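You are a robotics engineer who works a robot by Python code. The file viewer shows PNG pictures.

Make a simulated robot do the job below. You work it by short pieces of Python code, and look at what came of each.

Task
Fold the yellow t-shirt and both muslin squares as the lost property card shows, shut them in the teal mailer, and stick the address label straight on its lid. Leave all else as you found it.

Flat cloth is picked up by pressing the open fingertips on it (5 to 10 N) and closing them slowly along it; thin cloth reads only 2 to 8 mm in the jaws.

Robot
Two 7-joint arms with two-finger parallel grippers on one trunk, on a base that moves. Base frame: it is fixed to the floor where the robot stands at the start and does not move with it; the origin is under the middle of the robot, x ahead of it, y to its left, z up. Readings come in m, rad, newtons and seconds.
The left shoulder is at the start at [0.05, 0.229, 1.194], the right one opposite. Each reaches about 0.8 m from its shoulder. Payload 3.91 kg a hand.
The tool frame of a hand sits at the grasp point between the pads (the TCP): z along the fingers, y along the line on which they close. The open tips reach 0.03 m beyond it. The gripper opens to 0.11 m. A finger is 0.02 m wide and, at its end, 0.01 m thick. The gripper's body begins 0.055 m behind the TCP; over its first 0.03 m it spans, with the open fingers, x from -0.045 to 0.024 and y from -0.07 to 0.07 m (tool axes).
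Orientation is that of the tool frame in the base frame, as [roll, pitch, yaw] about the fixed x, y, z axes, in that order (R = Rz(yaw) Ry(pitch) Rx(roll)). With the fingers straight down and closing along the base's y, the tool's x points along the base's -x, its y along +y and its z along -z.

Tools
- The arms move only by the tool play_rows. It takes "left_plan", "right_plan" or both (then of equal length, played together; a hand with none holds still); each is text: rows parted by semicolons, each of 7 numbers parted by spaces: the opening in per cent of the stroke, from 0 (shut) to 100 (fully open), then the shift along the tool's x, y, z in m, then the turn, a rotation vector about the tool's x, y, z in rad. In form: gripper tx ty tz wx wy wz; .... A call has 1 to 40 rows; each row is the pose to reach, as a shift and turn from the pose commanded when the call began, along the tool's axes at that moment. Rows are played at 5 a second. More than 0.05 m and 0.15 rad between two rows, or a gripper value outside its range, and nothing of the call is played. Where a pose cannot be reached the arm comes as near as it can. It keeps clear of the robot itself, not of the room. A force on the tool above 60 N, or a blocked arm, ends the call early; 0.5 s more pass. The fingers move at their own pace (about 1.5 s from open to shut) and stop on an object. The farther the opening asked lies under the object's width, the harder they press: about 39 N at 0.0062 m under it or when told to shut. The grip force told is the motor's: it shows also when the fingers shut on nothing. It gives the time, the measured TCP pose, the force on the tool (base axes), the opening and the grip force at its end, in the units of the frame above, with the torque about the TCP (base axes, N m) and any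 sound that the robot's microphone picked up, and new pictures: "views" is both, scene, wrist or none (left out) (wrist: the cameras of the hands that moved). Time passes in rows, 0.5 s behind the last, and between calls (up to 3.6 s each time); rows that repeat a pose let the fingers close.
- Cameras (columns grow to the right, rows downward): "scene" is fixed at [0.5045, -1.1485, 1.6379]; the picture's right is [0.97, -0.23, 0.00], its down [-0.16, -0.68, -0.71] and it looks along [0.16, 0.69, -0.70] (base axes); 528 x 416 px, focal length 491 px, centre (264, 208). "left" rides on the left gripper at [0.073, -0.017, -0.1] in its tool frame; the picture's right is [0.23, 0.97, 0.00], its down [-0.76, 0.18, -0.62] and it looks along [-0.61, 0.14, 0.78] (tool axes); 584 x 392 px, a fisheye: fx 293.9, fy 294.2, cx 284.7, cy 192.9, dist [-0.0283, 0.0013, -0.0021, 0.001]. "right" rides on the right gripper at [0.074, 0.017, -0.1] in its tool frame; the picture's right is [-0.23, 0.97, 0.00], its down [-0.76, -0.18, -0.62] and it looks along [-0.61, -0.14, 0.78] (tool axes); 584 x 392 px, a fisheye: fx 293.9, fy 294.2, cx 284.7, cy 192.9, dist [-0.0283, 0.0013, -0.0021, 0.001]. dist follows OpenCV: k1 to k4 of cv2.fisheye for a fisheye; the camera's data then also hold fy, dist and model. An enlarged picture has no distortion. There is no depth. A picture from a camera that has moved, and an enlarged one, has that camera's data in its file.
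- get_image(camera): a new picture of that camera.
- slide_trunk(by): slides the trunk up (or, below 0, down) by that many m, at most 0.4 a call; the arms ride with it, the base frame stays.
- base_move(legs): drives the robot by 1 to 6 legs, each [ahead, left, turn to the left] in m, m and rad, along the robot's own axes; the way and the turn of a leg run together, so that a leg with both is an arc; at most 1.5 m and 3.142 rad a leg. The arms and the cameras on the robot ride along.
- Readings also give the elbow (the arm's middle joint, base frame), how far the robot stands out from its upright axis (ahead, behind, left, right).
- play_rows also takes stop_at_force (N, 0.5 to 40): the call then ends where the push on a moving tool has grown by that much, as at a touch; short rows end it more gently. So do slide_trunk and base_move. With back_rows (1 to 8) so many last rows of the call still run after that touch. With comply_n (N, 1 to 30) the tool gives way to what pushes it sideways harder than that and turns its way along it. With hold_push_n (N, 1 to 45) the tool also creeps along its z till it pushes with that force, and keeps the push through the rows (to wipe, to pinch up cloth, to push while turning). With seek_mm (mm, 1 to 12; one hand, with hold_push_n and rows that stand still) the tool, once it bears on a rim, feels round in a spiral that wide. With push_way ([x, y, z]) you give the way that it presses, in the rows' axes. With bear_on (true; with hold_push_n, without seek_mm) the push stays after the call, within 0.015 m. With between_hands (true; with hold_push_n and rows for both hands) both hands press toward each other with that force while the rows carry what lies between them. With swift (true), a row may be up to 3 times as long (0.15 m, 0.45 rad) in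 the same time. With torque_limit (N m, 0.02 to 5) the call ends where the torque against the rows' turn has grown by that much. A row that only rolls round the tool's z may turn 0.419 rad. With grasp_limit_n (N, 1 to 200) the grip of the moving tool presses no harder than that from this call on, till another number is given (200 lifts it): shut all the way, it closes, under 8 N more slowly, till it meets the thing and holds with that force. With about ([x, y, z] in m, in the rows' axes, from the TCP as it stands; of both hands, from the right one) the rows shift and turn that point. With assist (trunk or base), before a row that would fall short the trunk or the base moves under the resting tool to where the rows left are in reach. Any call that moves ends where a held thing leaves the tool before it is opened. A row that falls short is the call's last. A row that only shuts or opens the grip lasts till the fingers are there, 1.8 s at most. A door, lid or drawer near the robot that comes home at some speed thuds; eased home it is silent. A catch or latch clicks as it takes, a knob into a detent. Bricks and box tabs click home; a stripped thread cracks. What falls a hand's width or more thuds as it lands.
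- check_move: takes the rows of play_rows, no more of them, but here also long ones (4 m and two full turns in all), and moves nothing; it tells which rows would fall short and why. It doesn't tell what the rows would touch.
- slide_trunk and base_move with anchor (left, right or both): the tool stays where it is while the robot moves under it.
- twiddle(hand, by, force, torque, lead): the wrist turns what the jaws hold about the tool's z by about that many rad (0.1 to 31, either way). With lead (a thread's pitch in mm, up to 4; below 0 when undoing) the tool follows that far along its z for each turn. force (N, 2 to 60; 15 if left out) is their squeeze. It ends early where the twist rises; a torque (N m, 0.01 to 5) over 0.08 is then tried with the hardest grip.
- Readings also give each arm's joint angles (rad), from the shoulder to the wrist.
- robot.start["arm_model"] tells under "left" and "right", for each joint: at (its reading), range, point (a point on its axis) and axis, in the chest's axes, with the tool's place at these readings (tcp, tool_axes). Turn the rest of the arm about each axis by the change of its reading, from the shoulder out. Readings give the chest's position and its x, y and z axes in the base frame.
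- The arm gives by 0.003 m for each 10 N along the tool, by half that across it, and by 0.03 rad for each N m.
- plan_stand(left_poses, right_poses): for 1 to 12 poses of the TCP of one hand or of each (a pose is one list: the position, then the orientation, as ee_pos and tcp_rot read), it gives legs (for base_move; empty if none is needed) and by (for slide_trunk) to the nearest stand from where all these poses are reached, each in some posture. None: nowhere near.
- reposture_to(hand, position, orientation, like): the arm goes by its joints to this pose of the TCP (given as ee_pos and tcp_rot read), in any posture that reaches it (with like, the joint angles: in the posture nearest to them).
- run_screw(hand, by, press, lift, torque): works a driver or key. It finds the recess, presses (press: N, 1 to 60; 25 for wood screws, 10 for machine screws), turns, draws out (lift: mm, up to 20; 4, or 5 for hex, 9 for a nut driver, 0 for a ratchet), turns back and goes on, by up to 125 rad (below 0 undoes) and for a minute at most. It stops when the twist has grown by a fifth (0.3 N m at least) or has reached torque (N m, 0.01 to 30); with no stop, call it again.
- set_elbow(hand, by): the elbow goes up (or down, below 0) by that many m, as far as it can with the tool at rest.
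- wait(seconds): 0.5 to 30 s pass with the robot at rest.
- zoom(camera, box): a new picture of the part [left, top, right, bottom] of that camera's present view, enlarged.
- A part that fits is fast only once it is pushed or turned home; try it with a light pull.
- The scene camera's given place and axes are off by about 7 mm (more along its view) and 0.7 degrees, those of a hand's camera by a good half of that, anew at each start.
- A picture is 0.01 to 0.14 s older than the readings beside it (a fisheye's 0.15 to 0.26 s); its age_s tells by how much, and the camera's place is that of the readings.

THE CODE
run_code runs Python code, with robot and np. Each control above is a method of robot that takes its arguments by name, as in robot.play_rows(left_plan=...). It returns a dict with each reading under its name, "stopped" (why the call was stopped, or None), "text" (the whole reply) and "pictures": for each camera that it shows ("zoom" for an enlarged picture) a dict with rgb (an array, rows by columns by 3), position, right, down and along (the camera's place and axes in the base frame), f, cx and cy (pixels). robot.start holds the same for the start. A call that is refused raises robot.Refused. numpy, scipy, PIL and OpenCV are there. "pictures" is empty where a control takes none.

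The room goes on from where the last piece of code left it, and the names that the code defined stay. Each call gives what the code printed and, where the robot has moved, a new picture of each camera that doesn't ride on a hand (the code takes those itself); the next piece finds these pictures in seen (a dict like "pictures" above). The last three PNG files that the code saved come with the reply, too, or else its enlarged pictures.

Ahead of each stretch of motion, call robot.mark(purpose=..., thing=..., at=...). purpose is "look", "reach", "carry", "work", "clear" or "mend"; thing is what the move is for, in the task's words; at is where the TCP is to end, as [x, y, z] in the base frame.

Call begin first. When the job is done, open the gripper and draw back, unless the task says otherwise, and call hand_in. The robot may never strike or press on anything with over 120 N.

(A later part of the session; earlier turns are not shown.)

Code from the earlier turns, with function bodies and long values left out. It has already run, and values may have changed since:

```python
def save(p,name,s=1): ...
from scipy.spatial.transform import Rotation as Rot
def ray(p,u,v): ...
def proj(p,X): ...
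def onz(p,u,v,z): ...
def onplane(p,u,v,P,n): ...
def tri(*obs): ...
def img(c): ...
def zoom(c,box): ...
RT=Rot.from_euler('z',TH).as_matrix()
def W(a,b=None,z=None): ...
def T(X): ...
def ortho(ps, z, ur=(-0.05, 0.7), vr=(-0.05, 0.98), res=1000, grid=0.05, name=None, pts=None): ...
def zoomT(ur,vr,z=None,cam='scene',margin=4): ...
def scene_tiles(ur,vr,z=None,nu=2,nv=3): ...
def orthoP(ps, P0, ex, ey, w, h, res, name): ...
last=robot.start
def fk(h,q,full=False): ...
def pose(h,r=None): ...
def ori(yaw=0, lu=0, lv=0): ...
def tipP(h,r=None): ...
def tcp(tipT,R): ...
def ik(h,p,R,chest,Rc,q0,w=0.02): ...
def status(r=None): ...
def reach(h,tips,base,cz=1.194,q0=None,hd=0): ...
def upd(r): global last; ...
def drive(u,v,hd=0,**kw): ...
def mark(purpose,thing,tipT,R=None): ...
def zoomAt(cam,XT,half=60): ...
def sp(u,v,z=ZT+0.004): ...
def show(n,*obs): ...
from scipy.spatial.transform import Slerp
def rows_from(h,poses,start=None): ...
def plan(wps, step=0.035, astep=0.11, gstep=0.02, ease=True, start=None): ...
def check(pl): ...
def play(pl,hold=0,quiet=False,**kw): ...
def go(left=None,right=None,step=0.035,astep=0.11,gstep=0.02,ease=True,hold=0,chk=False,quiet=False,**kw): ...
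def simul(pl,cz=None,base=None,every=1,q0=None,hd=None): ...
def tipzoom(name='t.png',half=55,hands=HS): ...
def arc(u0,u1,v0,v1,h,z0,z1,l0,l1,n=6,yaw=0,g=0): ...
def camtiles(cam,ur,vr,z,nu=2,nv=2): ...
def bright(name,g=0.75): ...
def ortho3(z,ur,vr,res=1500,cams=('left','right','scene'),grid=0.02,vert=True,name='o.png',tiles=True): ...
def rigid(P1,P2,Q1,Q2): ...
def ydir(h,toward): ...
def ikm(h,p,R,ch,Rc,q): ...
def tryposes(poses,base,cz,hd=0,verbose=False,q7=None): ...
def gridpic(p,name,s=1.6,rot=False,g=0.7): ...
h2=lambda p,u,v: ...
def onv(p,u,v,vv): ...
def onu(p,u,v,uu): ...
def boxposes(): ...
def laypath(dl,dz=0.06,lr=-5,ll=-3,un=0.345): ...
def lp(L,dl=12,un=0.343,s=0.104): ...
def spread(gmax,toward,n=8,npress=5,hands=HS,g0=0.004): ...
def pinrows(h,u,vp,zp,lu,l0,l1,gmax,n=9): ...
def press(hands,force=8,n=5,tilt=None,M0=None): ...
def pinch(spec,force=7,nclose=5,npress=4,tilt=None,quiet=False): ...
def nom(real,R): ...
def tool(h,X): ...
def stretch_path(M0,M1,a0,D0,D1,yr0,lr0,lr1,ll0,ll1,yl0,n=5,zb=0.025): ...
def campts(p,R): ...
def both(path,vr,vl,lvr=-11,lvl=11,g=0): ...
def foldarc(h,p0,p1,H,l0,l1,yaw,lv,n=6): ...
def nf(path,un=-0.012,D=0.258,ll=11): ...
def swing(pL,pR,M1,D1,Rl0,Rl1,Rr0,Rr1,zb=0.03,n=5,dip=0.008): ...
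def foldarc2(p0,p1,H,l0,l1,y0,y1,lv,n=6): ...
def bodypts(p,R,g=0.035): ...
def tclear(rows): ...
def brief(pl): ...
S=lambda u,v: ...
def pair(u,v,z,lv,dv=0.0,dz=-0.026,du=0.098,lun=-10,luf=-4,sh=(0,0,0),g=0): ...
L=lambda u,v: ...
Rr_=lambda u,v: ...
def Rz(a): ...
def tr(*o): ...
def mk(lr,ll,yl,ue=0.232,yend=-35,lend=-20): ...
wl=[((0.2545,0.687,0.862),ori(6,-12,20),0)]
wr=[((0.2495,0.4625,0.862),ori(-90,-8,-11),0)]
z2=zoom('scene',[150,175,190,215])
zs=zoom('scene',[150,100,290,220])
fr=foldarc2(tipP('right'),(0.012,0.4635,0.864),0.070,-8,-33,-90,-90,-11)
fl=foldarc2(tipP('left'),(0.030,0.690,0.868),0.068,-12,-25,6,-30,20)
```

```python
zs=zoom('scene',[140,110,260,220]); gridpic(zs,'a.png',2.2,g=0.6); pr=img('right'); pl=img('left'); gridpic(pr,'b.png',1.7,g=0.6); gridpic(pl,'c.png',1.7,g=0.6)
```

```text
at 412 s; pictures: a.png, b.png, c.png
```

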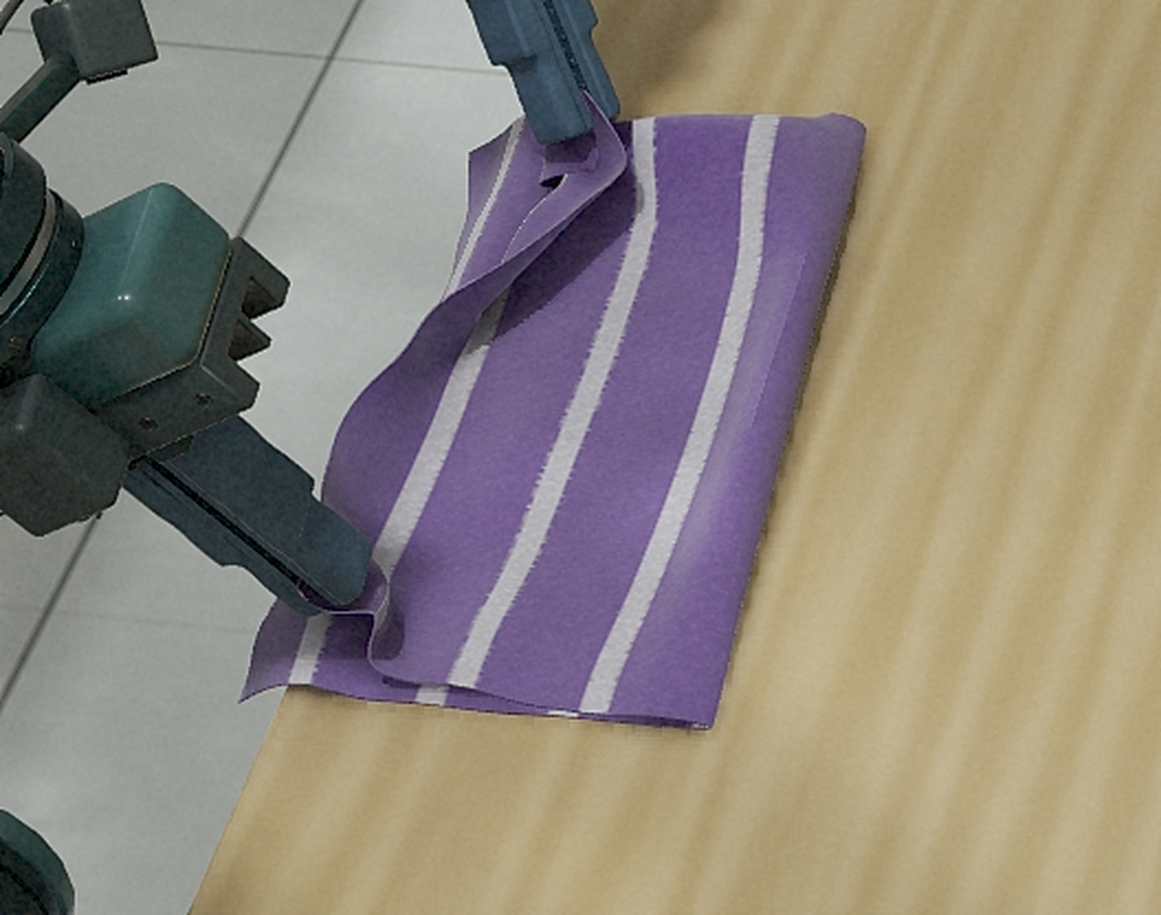

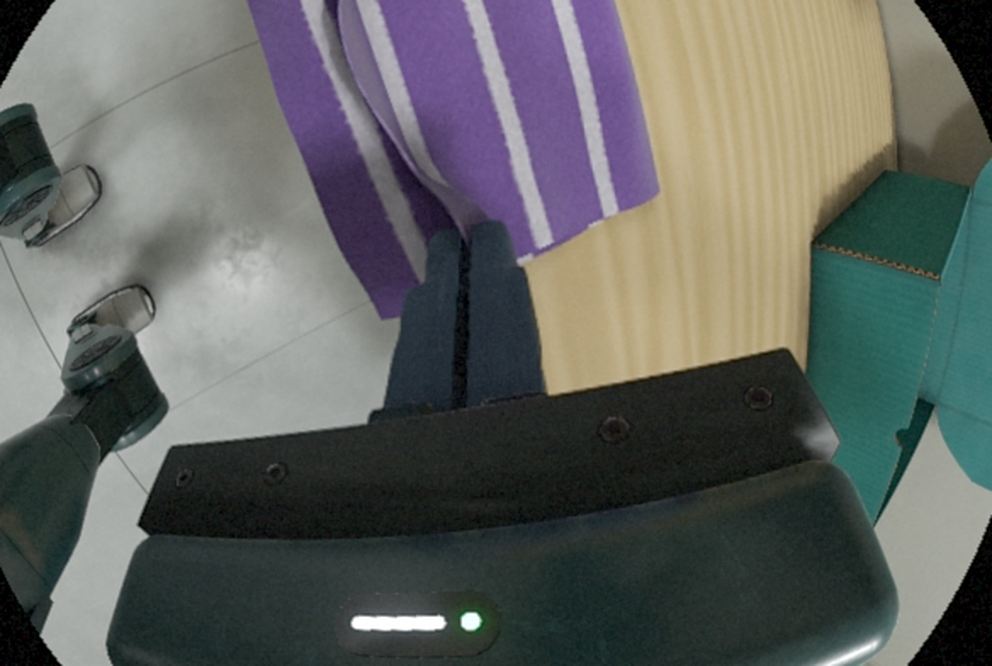

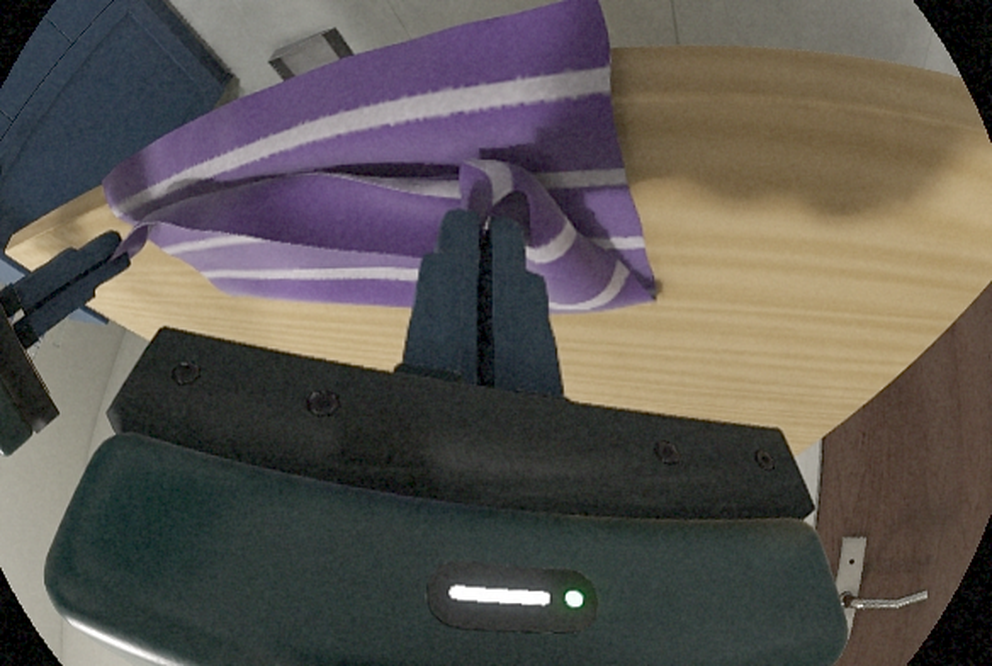

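```python
for n,a,z in [('corner',(240,702),0.826),('L7',(301,684),0.834),('L6',(431,704),0.834),('L5',(562,714),0.834),('crease',(712,727),0.835),('U3',(596,711),0.836),('U2',(463,687),0.841),('U2mid',(560,460),0.836),('U3mid',(690,480),0.836),('U2 left',(645,215),0.838),('U3 left',(757,200),0.838),('crease left',(864,125),0.837),('L corner left',(469,152),0.826),('crease mid',(790,430),0.836)]:
    print(n,T(onz(zs,a[0]/2.2,a[1]/2.2,z)))
print('U2',onv(zs,463/2.2,687/2.2,0.442),'U1',onv(zs,372/2.2,650/2.2,0.442))
p,R=pose('right'); X=p+0.039*R[:,2]-0.01*R[:,0]; print(T(X),proj(zs,X)*2.2)
print('rc corner',T(onz(pr,381/1.7,320/1.7,0.826)),'crease',T(onz(pr,660/1.7,195/1.7,0.835)),'U2',T(onz(pr,545/1.7,247/1.7,0.841)),'L6',T(onz(pr,526/1.7,262/1.7,0.834)))
z2=zoom('scene',[150,170,200,205]); gridpic(z2,'a.png',2.2,g=0.6)
```

```text
corner [-0.0119  0.4399  0.826 ]
L7 [0.007  0.4417 0.834 ]
L6 [0.0464 0.4388 0.834 ]
L5 [0.0848 0.4401 0.834 ]
crease [0.1288 0.4398 0.835 ]
U3 [0.0948 0.4406 0.836 ]
U2 [0.0564 0.4399 0.841 ]
U2mid [0.0579 0.5488 0.836 ]
U3mid [0.0994 0.5451 0.836 ]
U2 left [0.0565 0.6726 0.838 ]
U3 left [0.0911 0.6859 0.838 ]
crease left [0.1178 0.7339 0.837 ]
L corner left [-0.015   0.7149  0.826 ]
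crease mid [0.1248 0.573  0.836 ]
U2 [0.0556 0.442  0.839 ] U1 [0.0302 0.442  0.85  ]
[0.0168 0.4564 0.856 ] [337.8052 596.6228]
rc corner [-0.0176  0.4444  0.826 ] crease [0.1237 0.4433 0.835 ] U2 [0.0487 0.4473 0.841 ] L6 [0.0427 0.4421 0.834 ]
at 412 s; pictures: a.png
```

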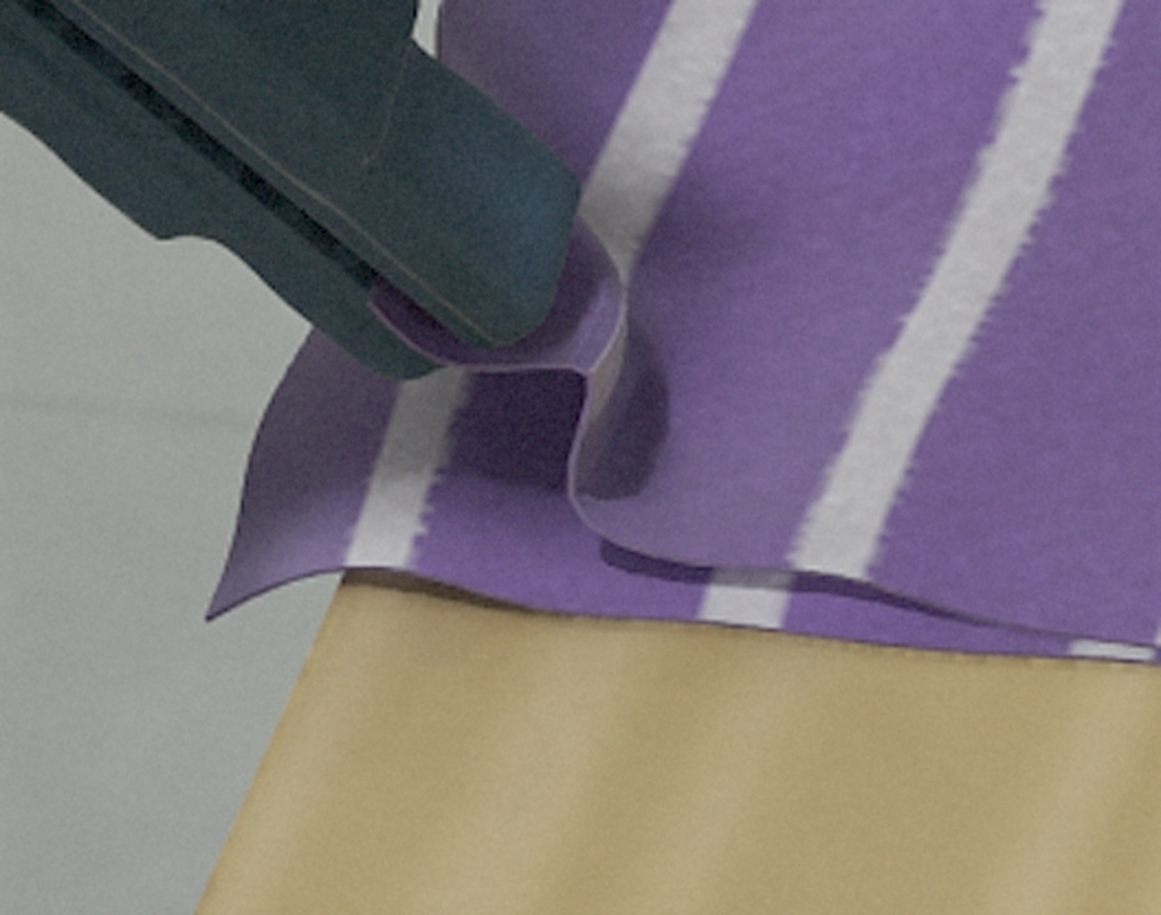

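```python
Rr=ori(-90,-33,-11); Rl=ori(-30,-25,20)
pr1=np.array([0.0045,0.4598,0.8555]); pl1=np.array([0.032,0.688,0.863])
wr=[(pr1,Rr,0)]; wl=[(pl1,Rl,0)]
go(left=wl,right=wr,step=0.006,quiet=True)
mark('clear','purple muslin square',pr1+[-0.028,0,0.018],Rr)
zl_=RT.T@Rl[:,2]
wr=[(pr1,Rr,0.013),(pr1,Rr,0.013),(pr1+[-0.028,0,0.018],Rr,0.013)]
wl=[(pl1,Rl,0.016),(pl1-0.006*zl_,Rl,0.03),(pl1-0.045*zl_,Rl,0.034)]
go(left=wl,right=wr,step=0.014,gstep=0.008)
zs=zoom('scene',[140,110,260,220]); gridpic(zs,'a.png',2.2,g=0.6); pr=img('right'); pl=img('left'); gridpic(pr,'b.png',1.7,g=0.6); gridpic(pl,'c.png',1.7,g=0.6)
```

```text
left joints allow a turn about the tool's z of: [1.047, -5.585]
right joints allow a turn about the tool's z of: [2.793, -4.189]
left tip [0.0131 0.7029 0.9019] z [ 0.41 -0.34 -0.85] x [-0.75  0.41 -0.52] gap 0.0336 grip 0.1 F [ 0.7 -0.9 -0.3] 
    q [ 1.49  1.2  -2.01  2.28 -2.31  0.73 -2.3 ] elb [-0.206  1.023  1.202]
right tip [-0.0237  0.4597  0.8729] z [ 0.54  0.18 -0.82] x [-0.06  0.98  0.18] gap 0.0129 grip 0.1 F [0.6 0.2 1.2] 
    q [ 1.54  0.4  -2.25  2.3  -2.73  1.26  0.72] elb [-0.04   0.178  1.199]
base [-0.3803  0.5134] 0.2 chest z 1.2208 t 414.8 stopped None
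at 415 s; pictures: scene, a.png, b.png, c.png
```

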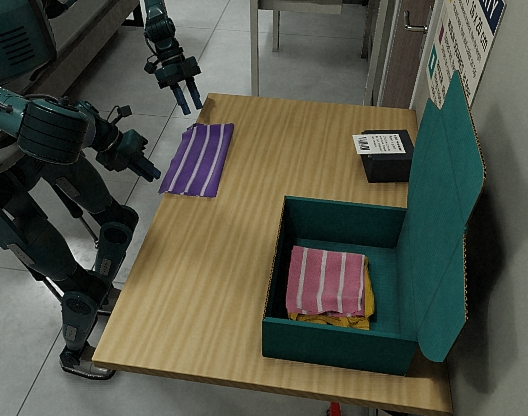

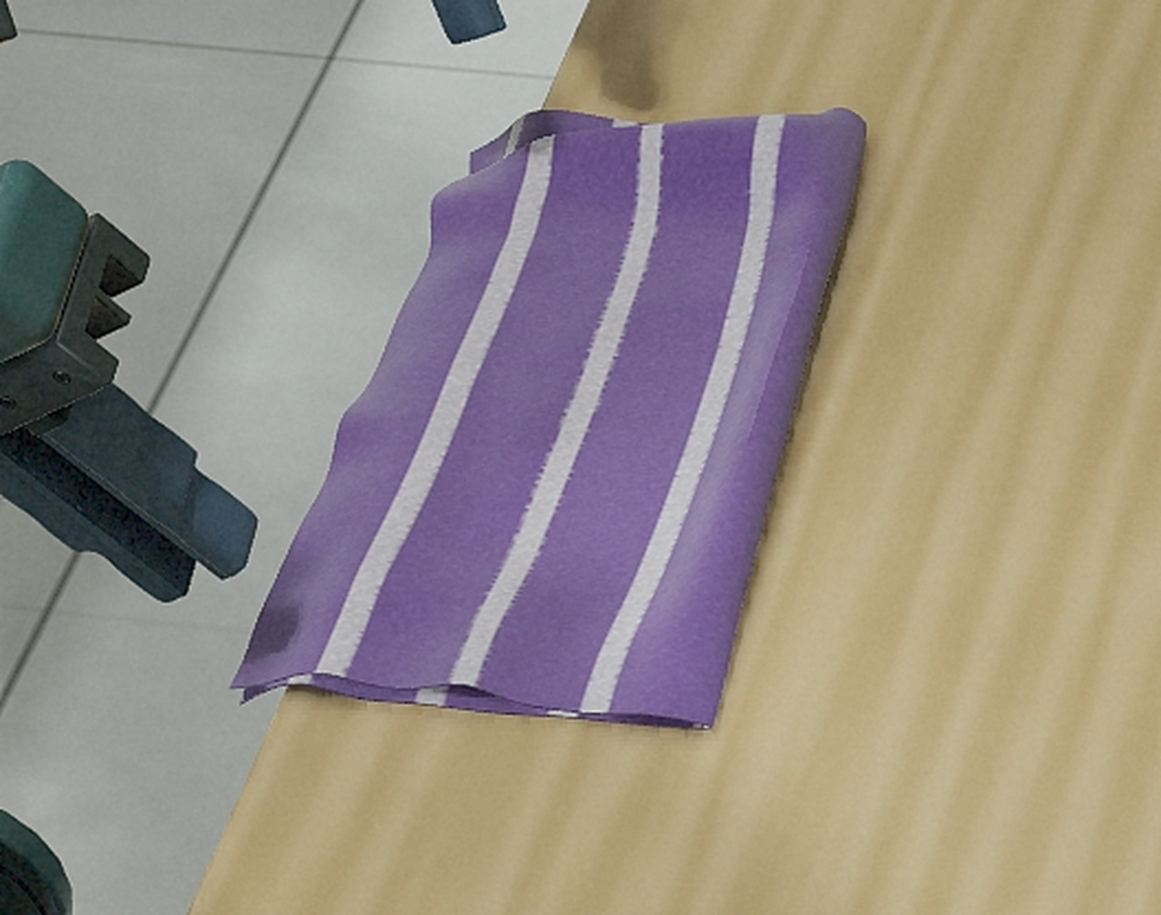

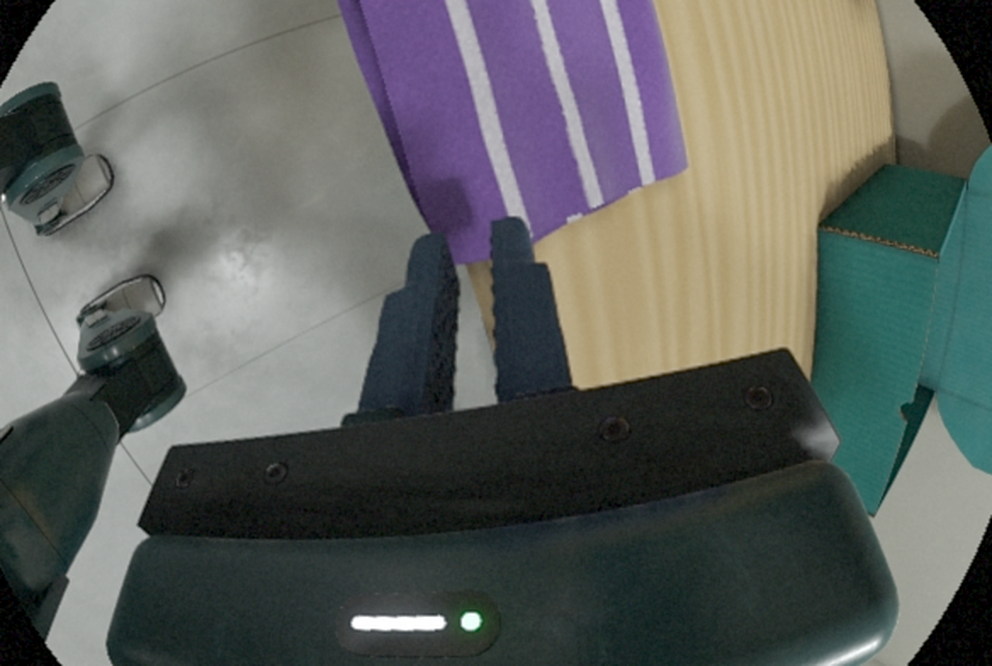

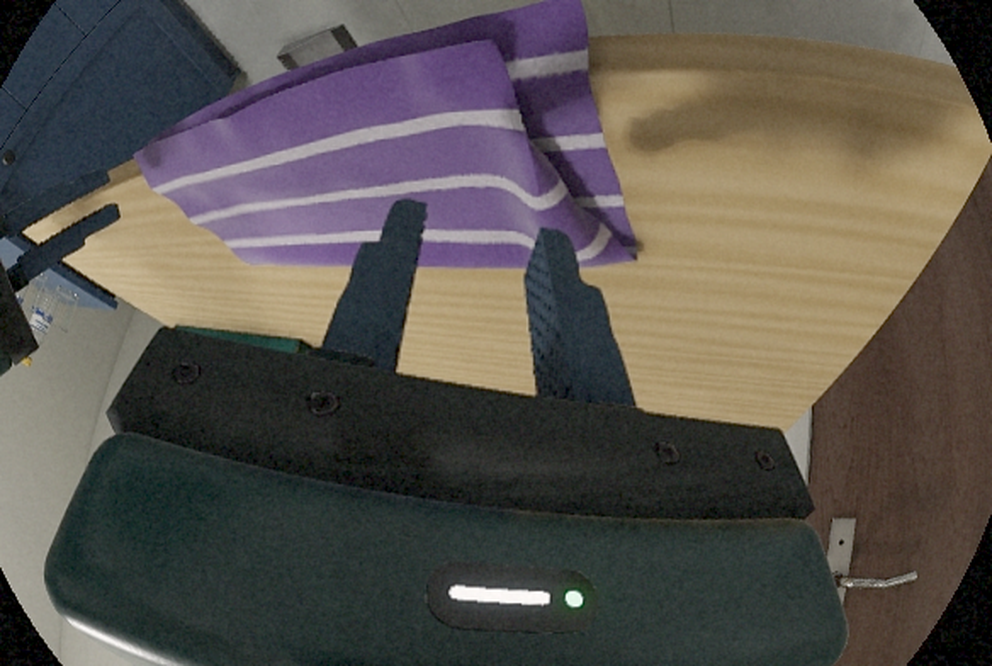

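```python
RG=Rz(-25)@ori(0,0,-70); dG=RT.T@RG[:,2]
G1=np.array([-0.0085,0.466,0.835])-0.009*dG
pre=G1-0.036*dG
wr=[((-0.040,0.445,0.876),ori(-75,-12,-25),0.025),((-0.038,0.425,0.864),ori(-45,-12,-52),0.036),(pre,RG,0.044)]
wl=[((0.04,0.66,0.925),ori(40,-12,14),0.04),((0.08,0.59,0.925),ori(110,-2,6),0.045),((0.105,0.51,0.905),ori(180,6,0),0.048)]
pl_=plan({'left':wl,'right':wr},astep=0.13)
print(G1,pre,brief(pl_))
print(brief(plan({'left':wl+[((0.105,0.476,0.843),None,None)],'right':wr+[(G1,None,None)]},astep=0.13)))
```

```text
[-0.0121  0.4583  0.8381] [-0.0264  0.4277  0.8504] (31, 'every row is in reach')
(33, 'every row is in reach')
at 415 s; pictures: scene
```

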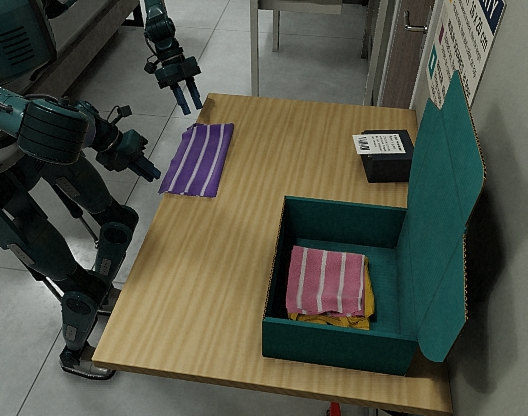

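```python
mark('reach','purple muslin square',G1,RG)
play(pl_)
z2=zoom('scene',[140,165,230,225]); gridpic(z2,'a.png',2.2,g=0.6); zr=zoom('right',[190,30,390,230]); pl=img('left'); gridpic(zr,'b.png',1.7,g=0.6); gridpic(pl,'c.png',1.7,g=0.6)
```

```text
left joints allow a turn about the tool's z of: [4.014, -1.92]
right joints allow a turn about the tool's z of: [5.061, -1.745]
left tip [0.1054 0.5106 0.9039] z [-0.11 -0.   -0.99] x [ 0.99  0.   -0.11] gap 0.0486 grip 0.1 F [ 0.4 -0.4  0.1] 
    q [ 1.4   0.13 -1.64  1.2  -1.6   1.48  1.07] elb [-0.029  0.764  1.167]
right tip [-0.0266  0.4277  0.8502] z [ 0.4   0.85 -0.34] x [-0.9   0.43  0.  ] gap 0.043 grip 0.1 F [1.8 0.6 4.1] 
    q [ 0.61  1.08 -1.54  1.98 -2.45 -0.17 -1.51] elb [-0.237  0.018  1.087]
base [-0.3803  0.5134] 0.2 chest z 1.2206 t 421.6 stopped None
at 422 s; pictures: scene, a.png, b.png, c.png
```

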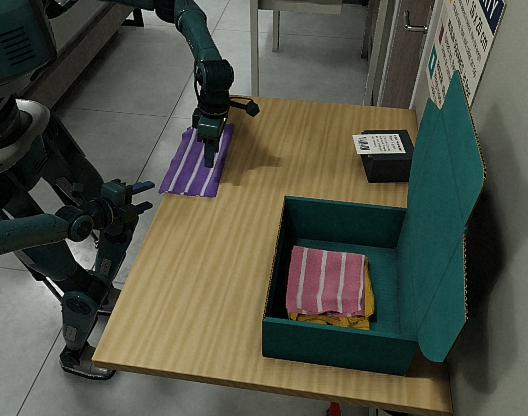

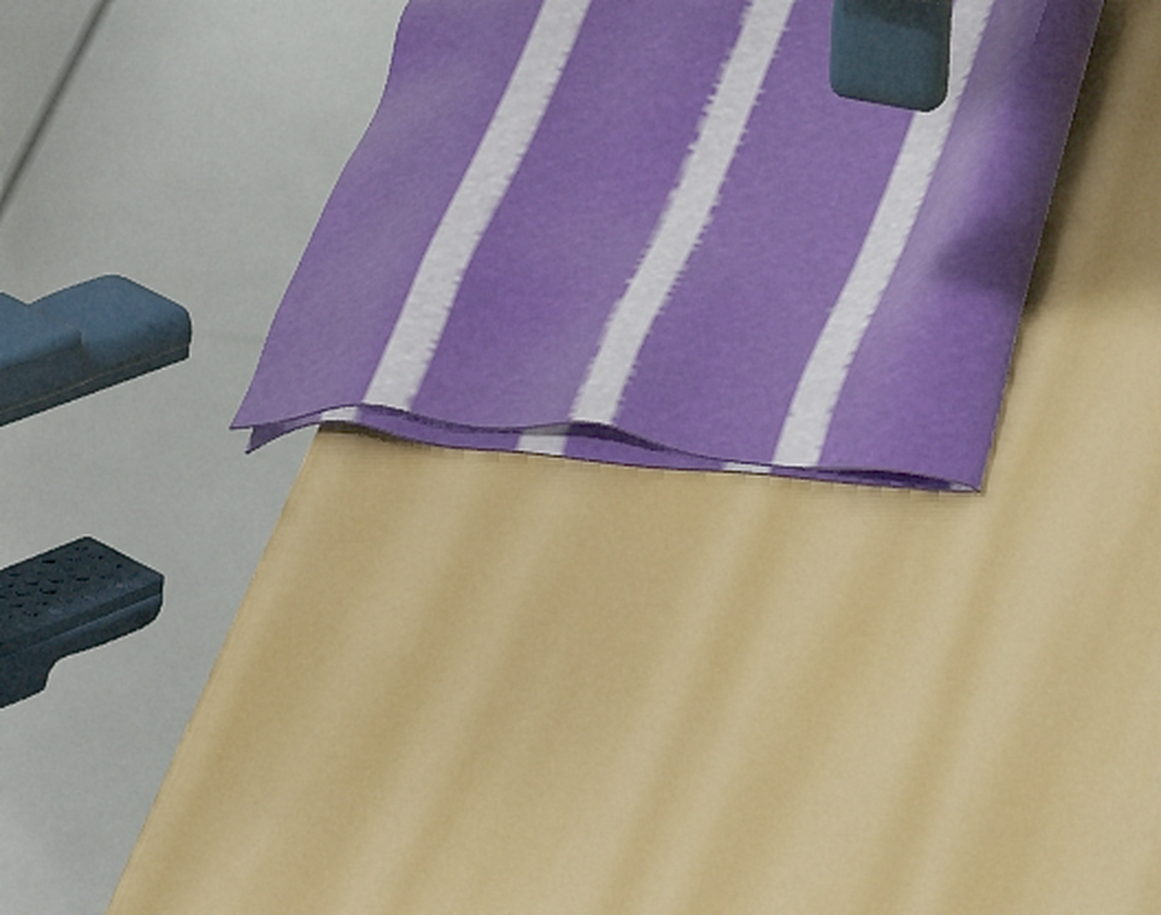

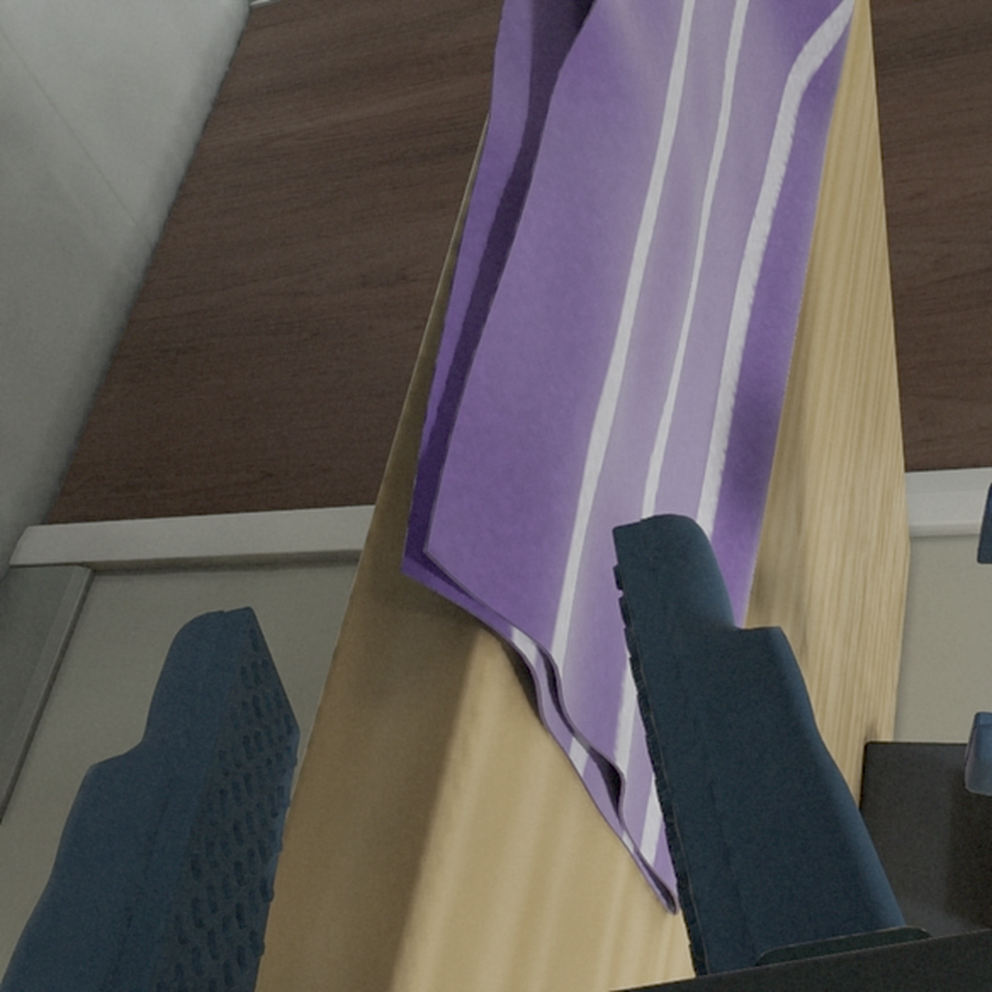

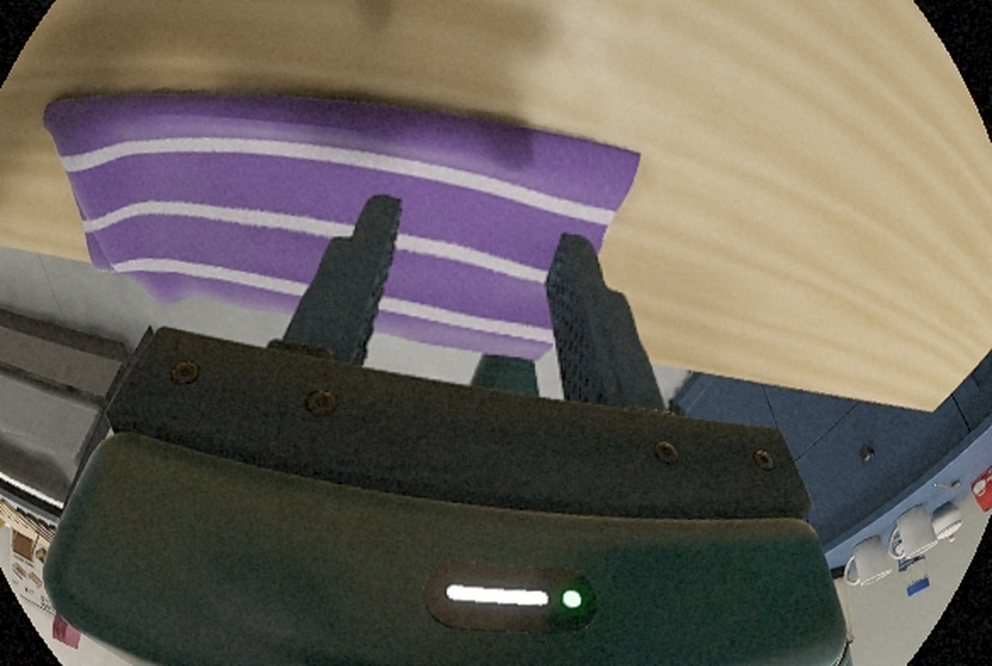

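```python
fa=tr((z2,88/2.2,538/2.2),(zr,248/1.7,608/1.7)); fb=tr((z2,163/2.2,575/2.2),(zr,298/1.7,728/1.7))
p,R=pose('right'); 
for s in (-1,1): print(T(p+0.039*R[:,2]+s*0.0215*R[:,1]))
ref=min([T(p+0.039*R[:,2]+s*0.0215*R[:,1]) for s in (-1,1)],key=lambda x:x[2])
off=ref-(fa+fb)/2; print(fa,fb,'off',off)
cu=tr((z2,231/2.2,429/2.2),(zr,425/1.7,552/1.7))+off; cl=tr((z2,247/2.2,453/2.2),(zr,402/1.7,569/1.7))+off; te=tr((z2,320/2.2,427/2.2),(zr,487/1.7,637/1.7))+off; cr=tr((z2,980/2.2,490/2.2),(zr,675/1.7,912/1.7))+off
print(cu,cl,te,cr)
print('left cam crease corner',T(onz(pl,640/1.7,154/1.7,0.835)),'U3 end',T(onz(pl,611/1.7,218/1.7,0.836)),'crease mid',T(onz(pl,520/1.7,126/1.7,0.836)))
```

```text
[-0.0262  0.4288  0.827 ]
[-0.0198  0.442   0.8674]
[-0.0369  0.4225  0.8222] [-0.02    0.415   0.8223] off [0.0022 0.01   0.0047]
[-0.0133  0.4554  0.8366] [-0.0105  0.4546  0.8318] [0.0051 0.4535 0.8403] [0.1306 0.4553 0.8412]
left cam crease corner [0.126 0.448 0.835] U3 end [0.0923 0.4487 0.836 ] crease mid [0.1237 0.5004 0.836 ]
at 422 s; pictures: none, as the robot has not moved
```

```python
G1=np.array([-0.0072,0.4755,0.8400])-0.009*dG
r=go(right=[(G1,RG,0.036)],step=0.012,quiet=True,stop_at_force=5); print(r['stopped'])
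if not r['stopped']:
    go(right=[(G1,RG,0.0)],gstep=0.012,hold=1)
z2=zoom('scene',[140,165,230,225]); gridpic(z2,'a.png',2.2,g=0.6); zr=zoom('right',[190,30,390,230]); gridpic(zr,'b.png',1.7,g=0.6)
```

```text
None
right joints allow a turn about the tool's z of: [5.061, -1.745]
left tip [0.1054 0.5107 0.9039] z [-0.11 -0.   -0.99] x [ 0.99  0.   -0.11] gap 0.0486 grip 0.1 F [ 0.4 -0.3  0. ] 
    q [ 1.4   0.13 -1.64  1.2  -1.6   1.48  1.07] elb [-0.029  0.764  1.167]
right tip [-0.0108  0.4693  0.8472] z [ 0.4   0.86 -0.33] x [-0.91  0.42 -0.  ] gap 0.0021 grip 39.1 F [2.8 1.  8.8] 
    q [ 0.56  0.95 -1.44  1.93 -2.43 -0.07 -1.55] elb [-0.225  0.043  1.054]
base [-0.3803  0.5134] 0.2 chest z 1.2207 t 425.4 stopped None
at 425 s; pictures: scene, a.png, b.png
```

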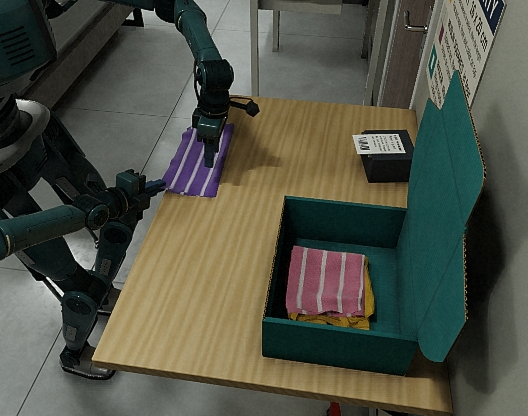

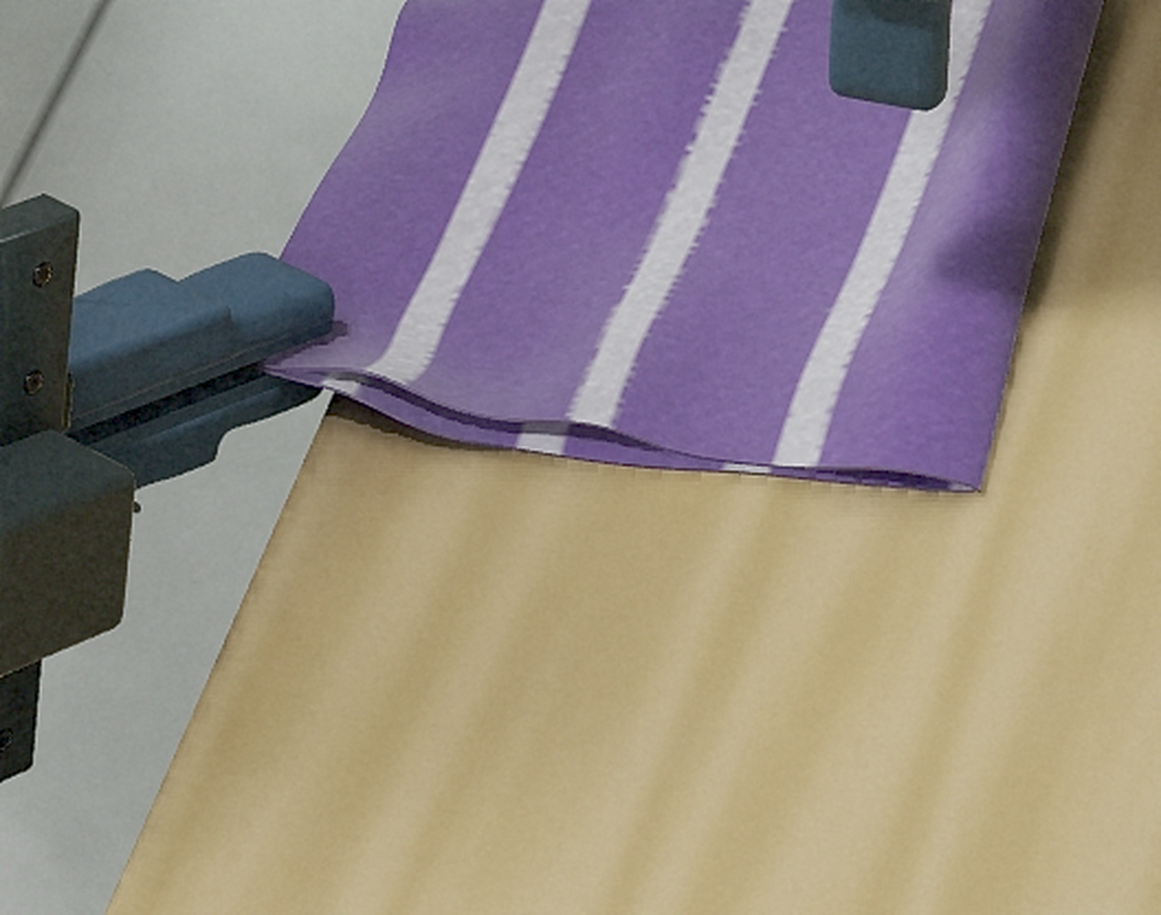

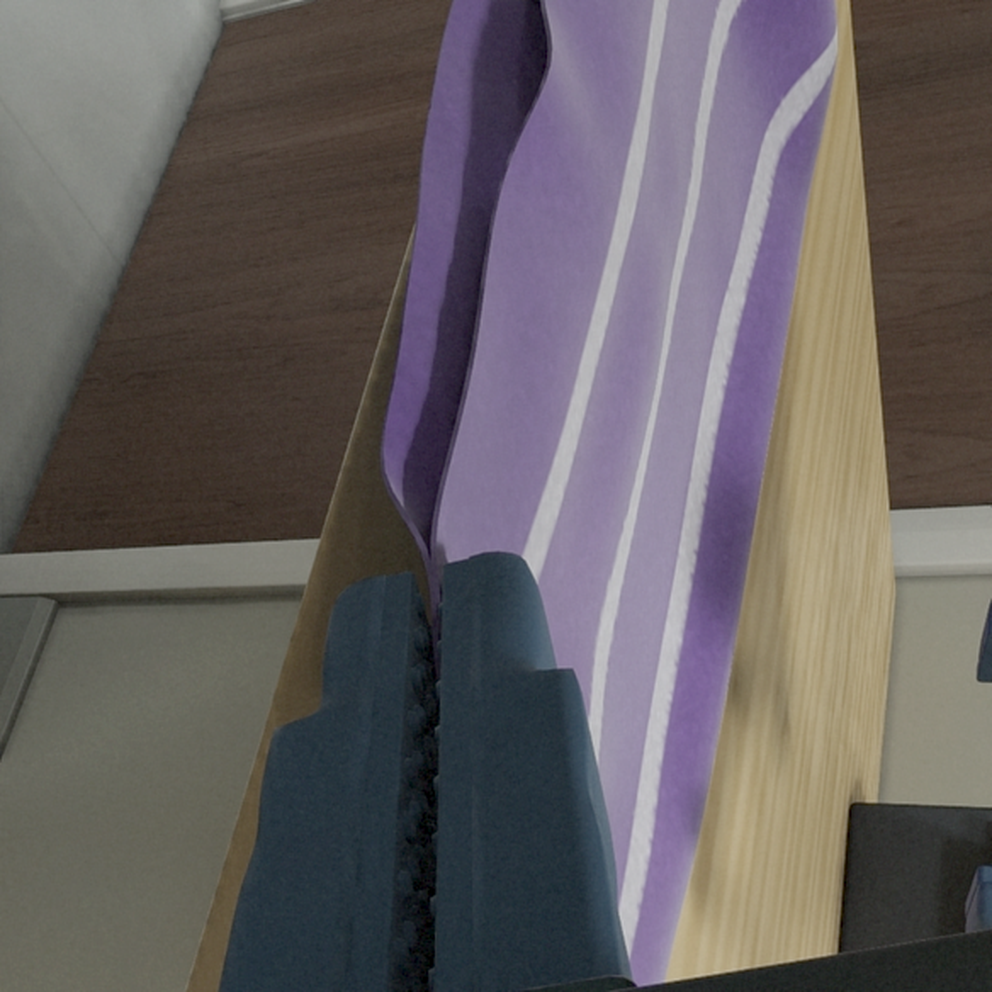

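```python
Rr=ori(0,-14,-8); Rl=ori(180,6,0)
sl=Slerp([0,1],Rot.from_matrix([RG,Rr]))
wr=[((-0.008,0.470,0.853),sl(0.3).as_matrix(),0),((-0.002,0.474,0.859),sl(0.65).as_matrix(),0),((0.004,0.478,0.861),Rr,0)]
wl=[((0.1055,0.498,0.892),Rl,0.048),((0.1055,0.485,0.872),Rl,0.048),((0.1055,0.480,0.853),Rl,0.048)]
pl_=plan({'left':wl,'right':wr},astep=0.1); b=brief(pl_); print(b)
if b[1]=='every row is in reach':
    mark('reach','purple muslin square',(0.1055,0.480,0.843),Rl)
    play(pl_)
z2=zoom('scene',[140,150,230,215]); gridpic(z2,'a.png',2.2,g=0.6); zl=zoom('left',[190,30,390,230]); gridpic(zl,'b.png',1.7,g=0.6)
```

```text
(13, 'every row is in reach')
left joints allow a turn about the tool's z of: [4.014, -1.92]
right joints allow a turn about the tool's z of: [5.236, -2.094]
left tip [0.1062 0.4801 0.8534] z [-0.1   0.01 -0.99] x [ 0.99 -0.01 -0.1 ] gap 0.0486 grip 0.1 F [ 0.4 -0.5  0. ] 
    q [ 1.32  0.   -1.68  1.02 -1.65  1.41  1.03] elb [-0.034  0.722  1.141]
right tip [0.0038 0.4767 0.8575] z [ 0.23  0.13 -0.96] x [-0.97  0.01 -0.23] gap 0.0021 grip 39.4 F [ 0.2 -0.   0.3] 
    q [ 1.11  0.51 -1.59  2.   -2.27  1.38 -1.6 ] elb [-0.08   0.151  1.094]
base [-0.3803  0.5134] 0.2 chest z 1.2202 t 428.4 stopped None
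at 429 s; pictures: scene, a.png, b.png
```

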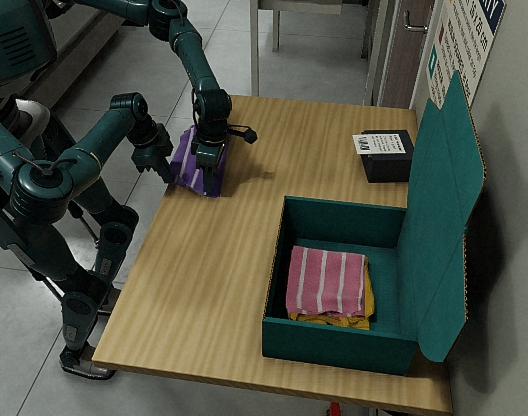

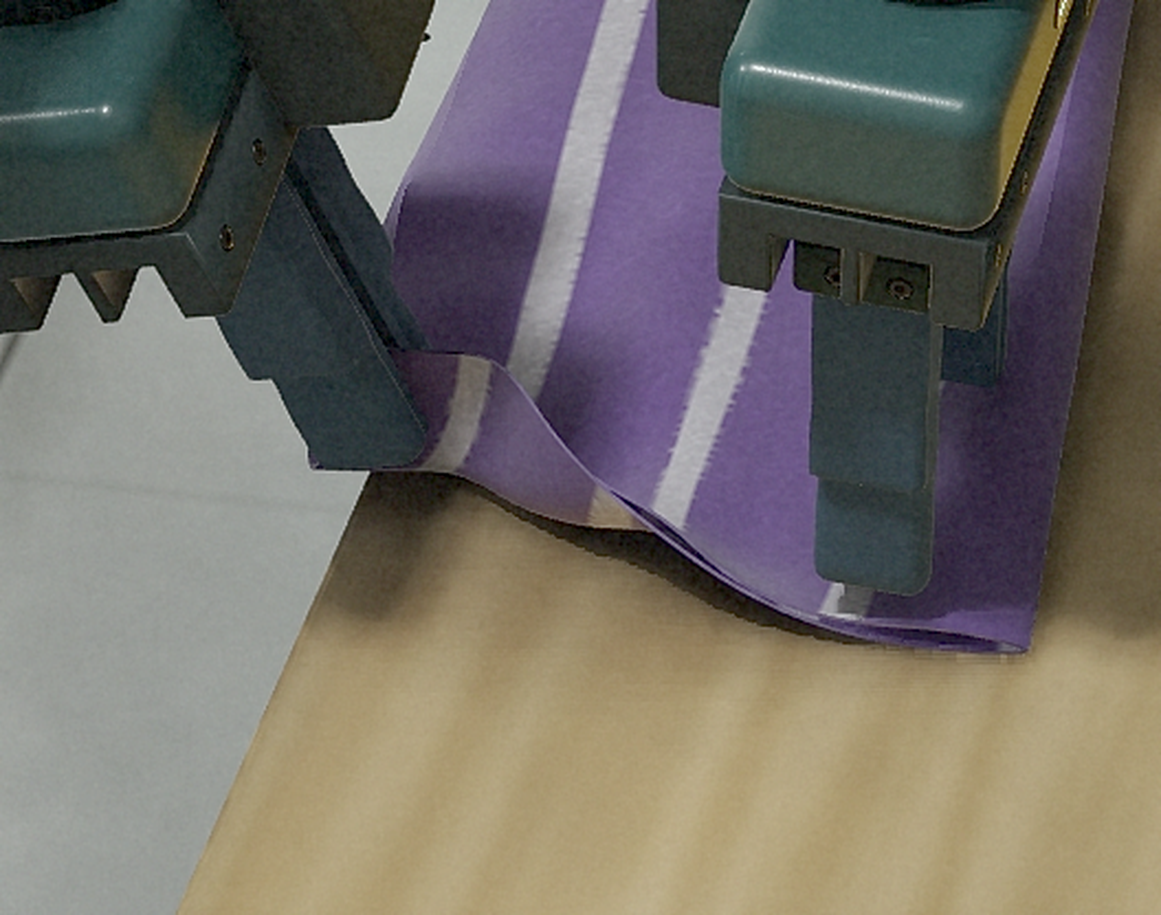

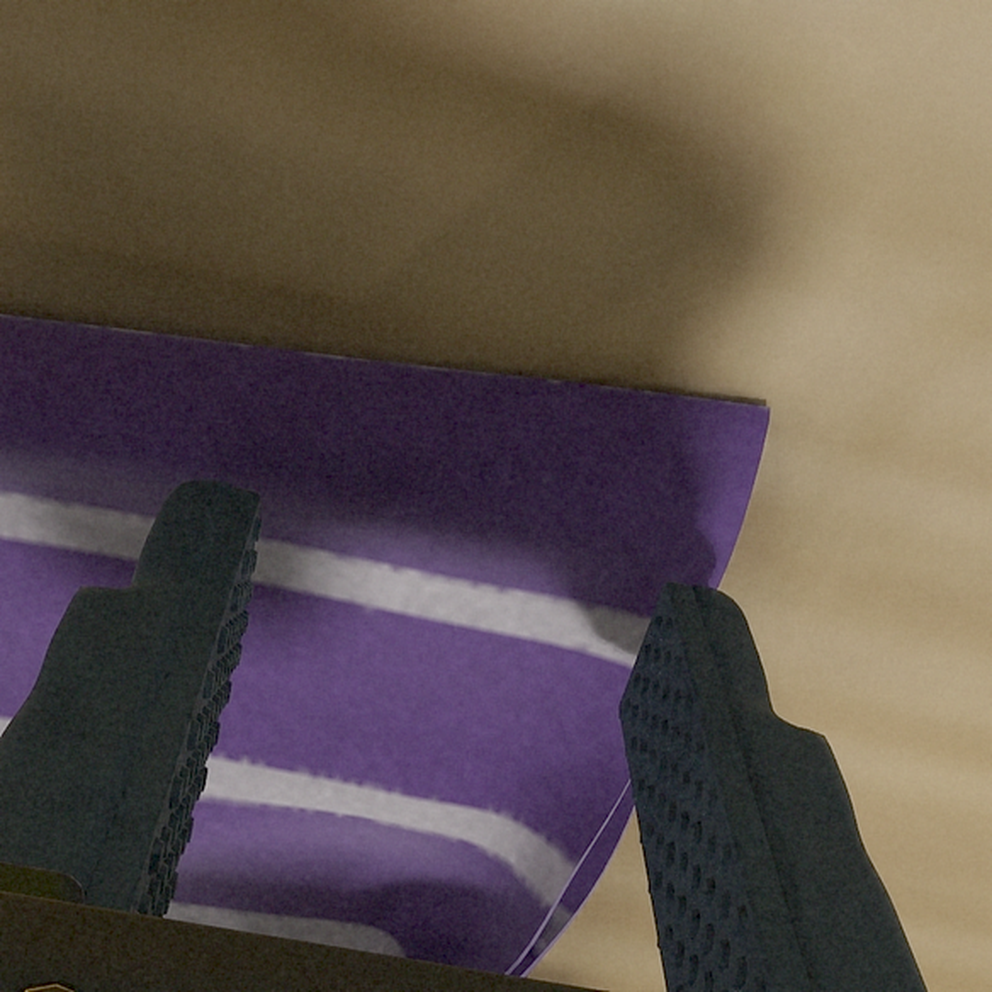

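```python
for a in [(769,408),(745,515),(720,582),(635,780)]: print(T(onz(zl,a[0]/1.7,a[1]/1.7,0.836)))
print('finger corner',T(onz(zl,667/1.7,584/1.7,0.8435)),T(onz(zl,259/1.7,493/1.7,0.8435)))
print('crease',T(onz(zl,400/1.7,362/1.7,0.836)))
```

```text
[0.1355 0.4492 0.836 ]
[0.1214 0.4467 0.836 ]
[0.1112 0.4462 0.836 ]
[0.0745 0.446  0.836 ]
finger corner [0.1138 0.4552 0.8435] [0.1144 0.5069 0.8435]
crease [0.1308 0.4932 0.836 ]
at 429 s; pictures: none, as the robot has not moved
```

```python
M0={'left':np.array(last['left_moment'])}
mark('work','purple muslin square',(0.109,0.4795,0.842),Rl)
go(left=[((0.109,0.4795,0.8445),Rl,0.048)],step=0.006,quiet=True)
o=press(['left'],force=7,n=6,M0=M0)
```

```text
left tip [0.1089 0.4789 0.842 ] F [-1.5 -0.1 -6.4] M [ 0.093 -0.004 -0.019] y off -0.0141 ydir [ 0.004 -1.     0.   ]
at 431 s; pictures: scene
```

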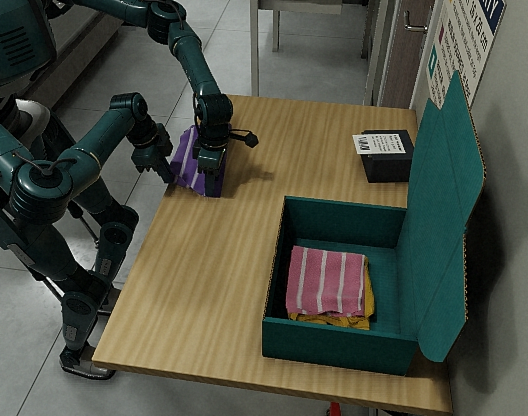

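```python
pinch({'left':((0,0,0),(-0.002,-0.008,0))},force=7,tilt={'left':0.3},npress=3)
z2=zoom('scene',[140,150,230,215]); gridpic(z2,'a.png',2.2,g=0.6); zl=zoom('left',[190,30,390,230]); gridpic(zl,'b.png',1.7,g=0.6)
```

```text
left tip [0.1076 0.4719 0.8423] z [-0.1   0.01 -1.  ] x [ 1.    0.01 -0.1 ] gap 0.0038 grip 14.8 F [0.8 1.1 7.6] 
    q [ 1.3  -0.04 -1.69  0.96 -1.66  1.39  1.02] elb [-0.036  0.711  1.135]
right tip [0.0033 0.4769 0.8578] z [ 0.23  0.13 -0.96] x [-0.97  0.01 -0.23] gap 0.0021 grip 38.6 F [0.2 0.2 0.4] 
    q [ 1.1   0.51 -1.59  2.   -2.27  1.38 -1.6 ] elb [-0.081  0.151  1.094]
base [-0.3803  0.5134] 0.2 chest z 1.2203 t 433.5 stopped None
at 434 s; pictures: scene, a.png, b.png
```

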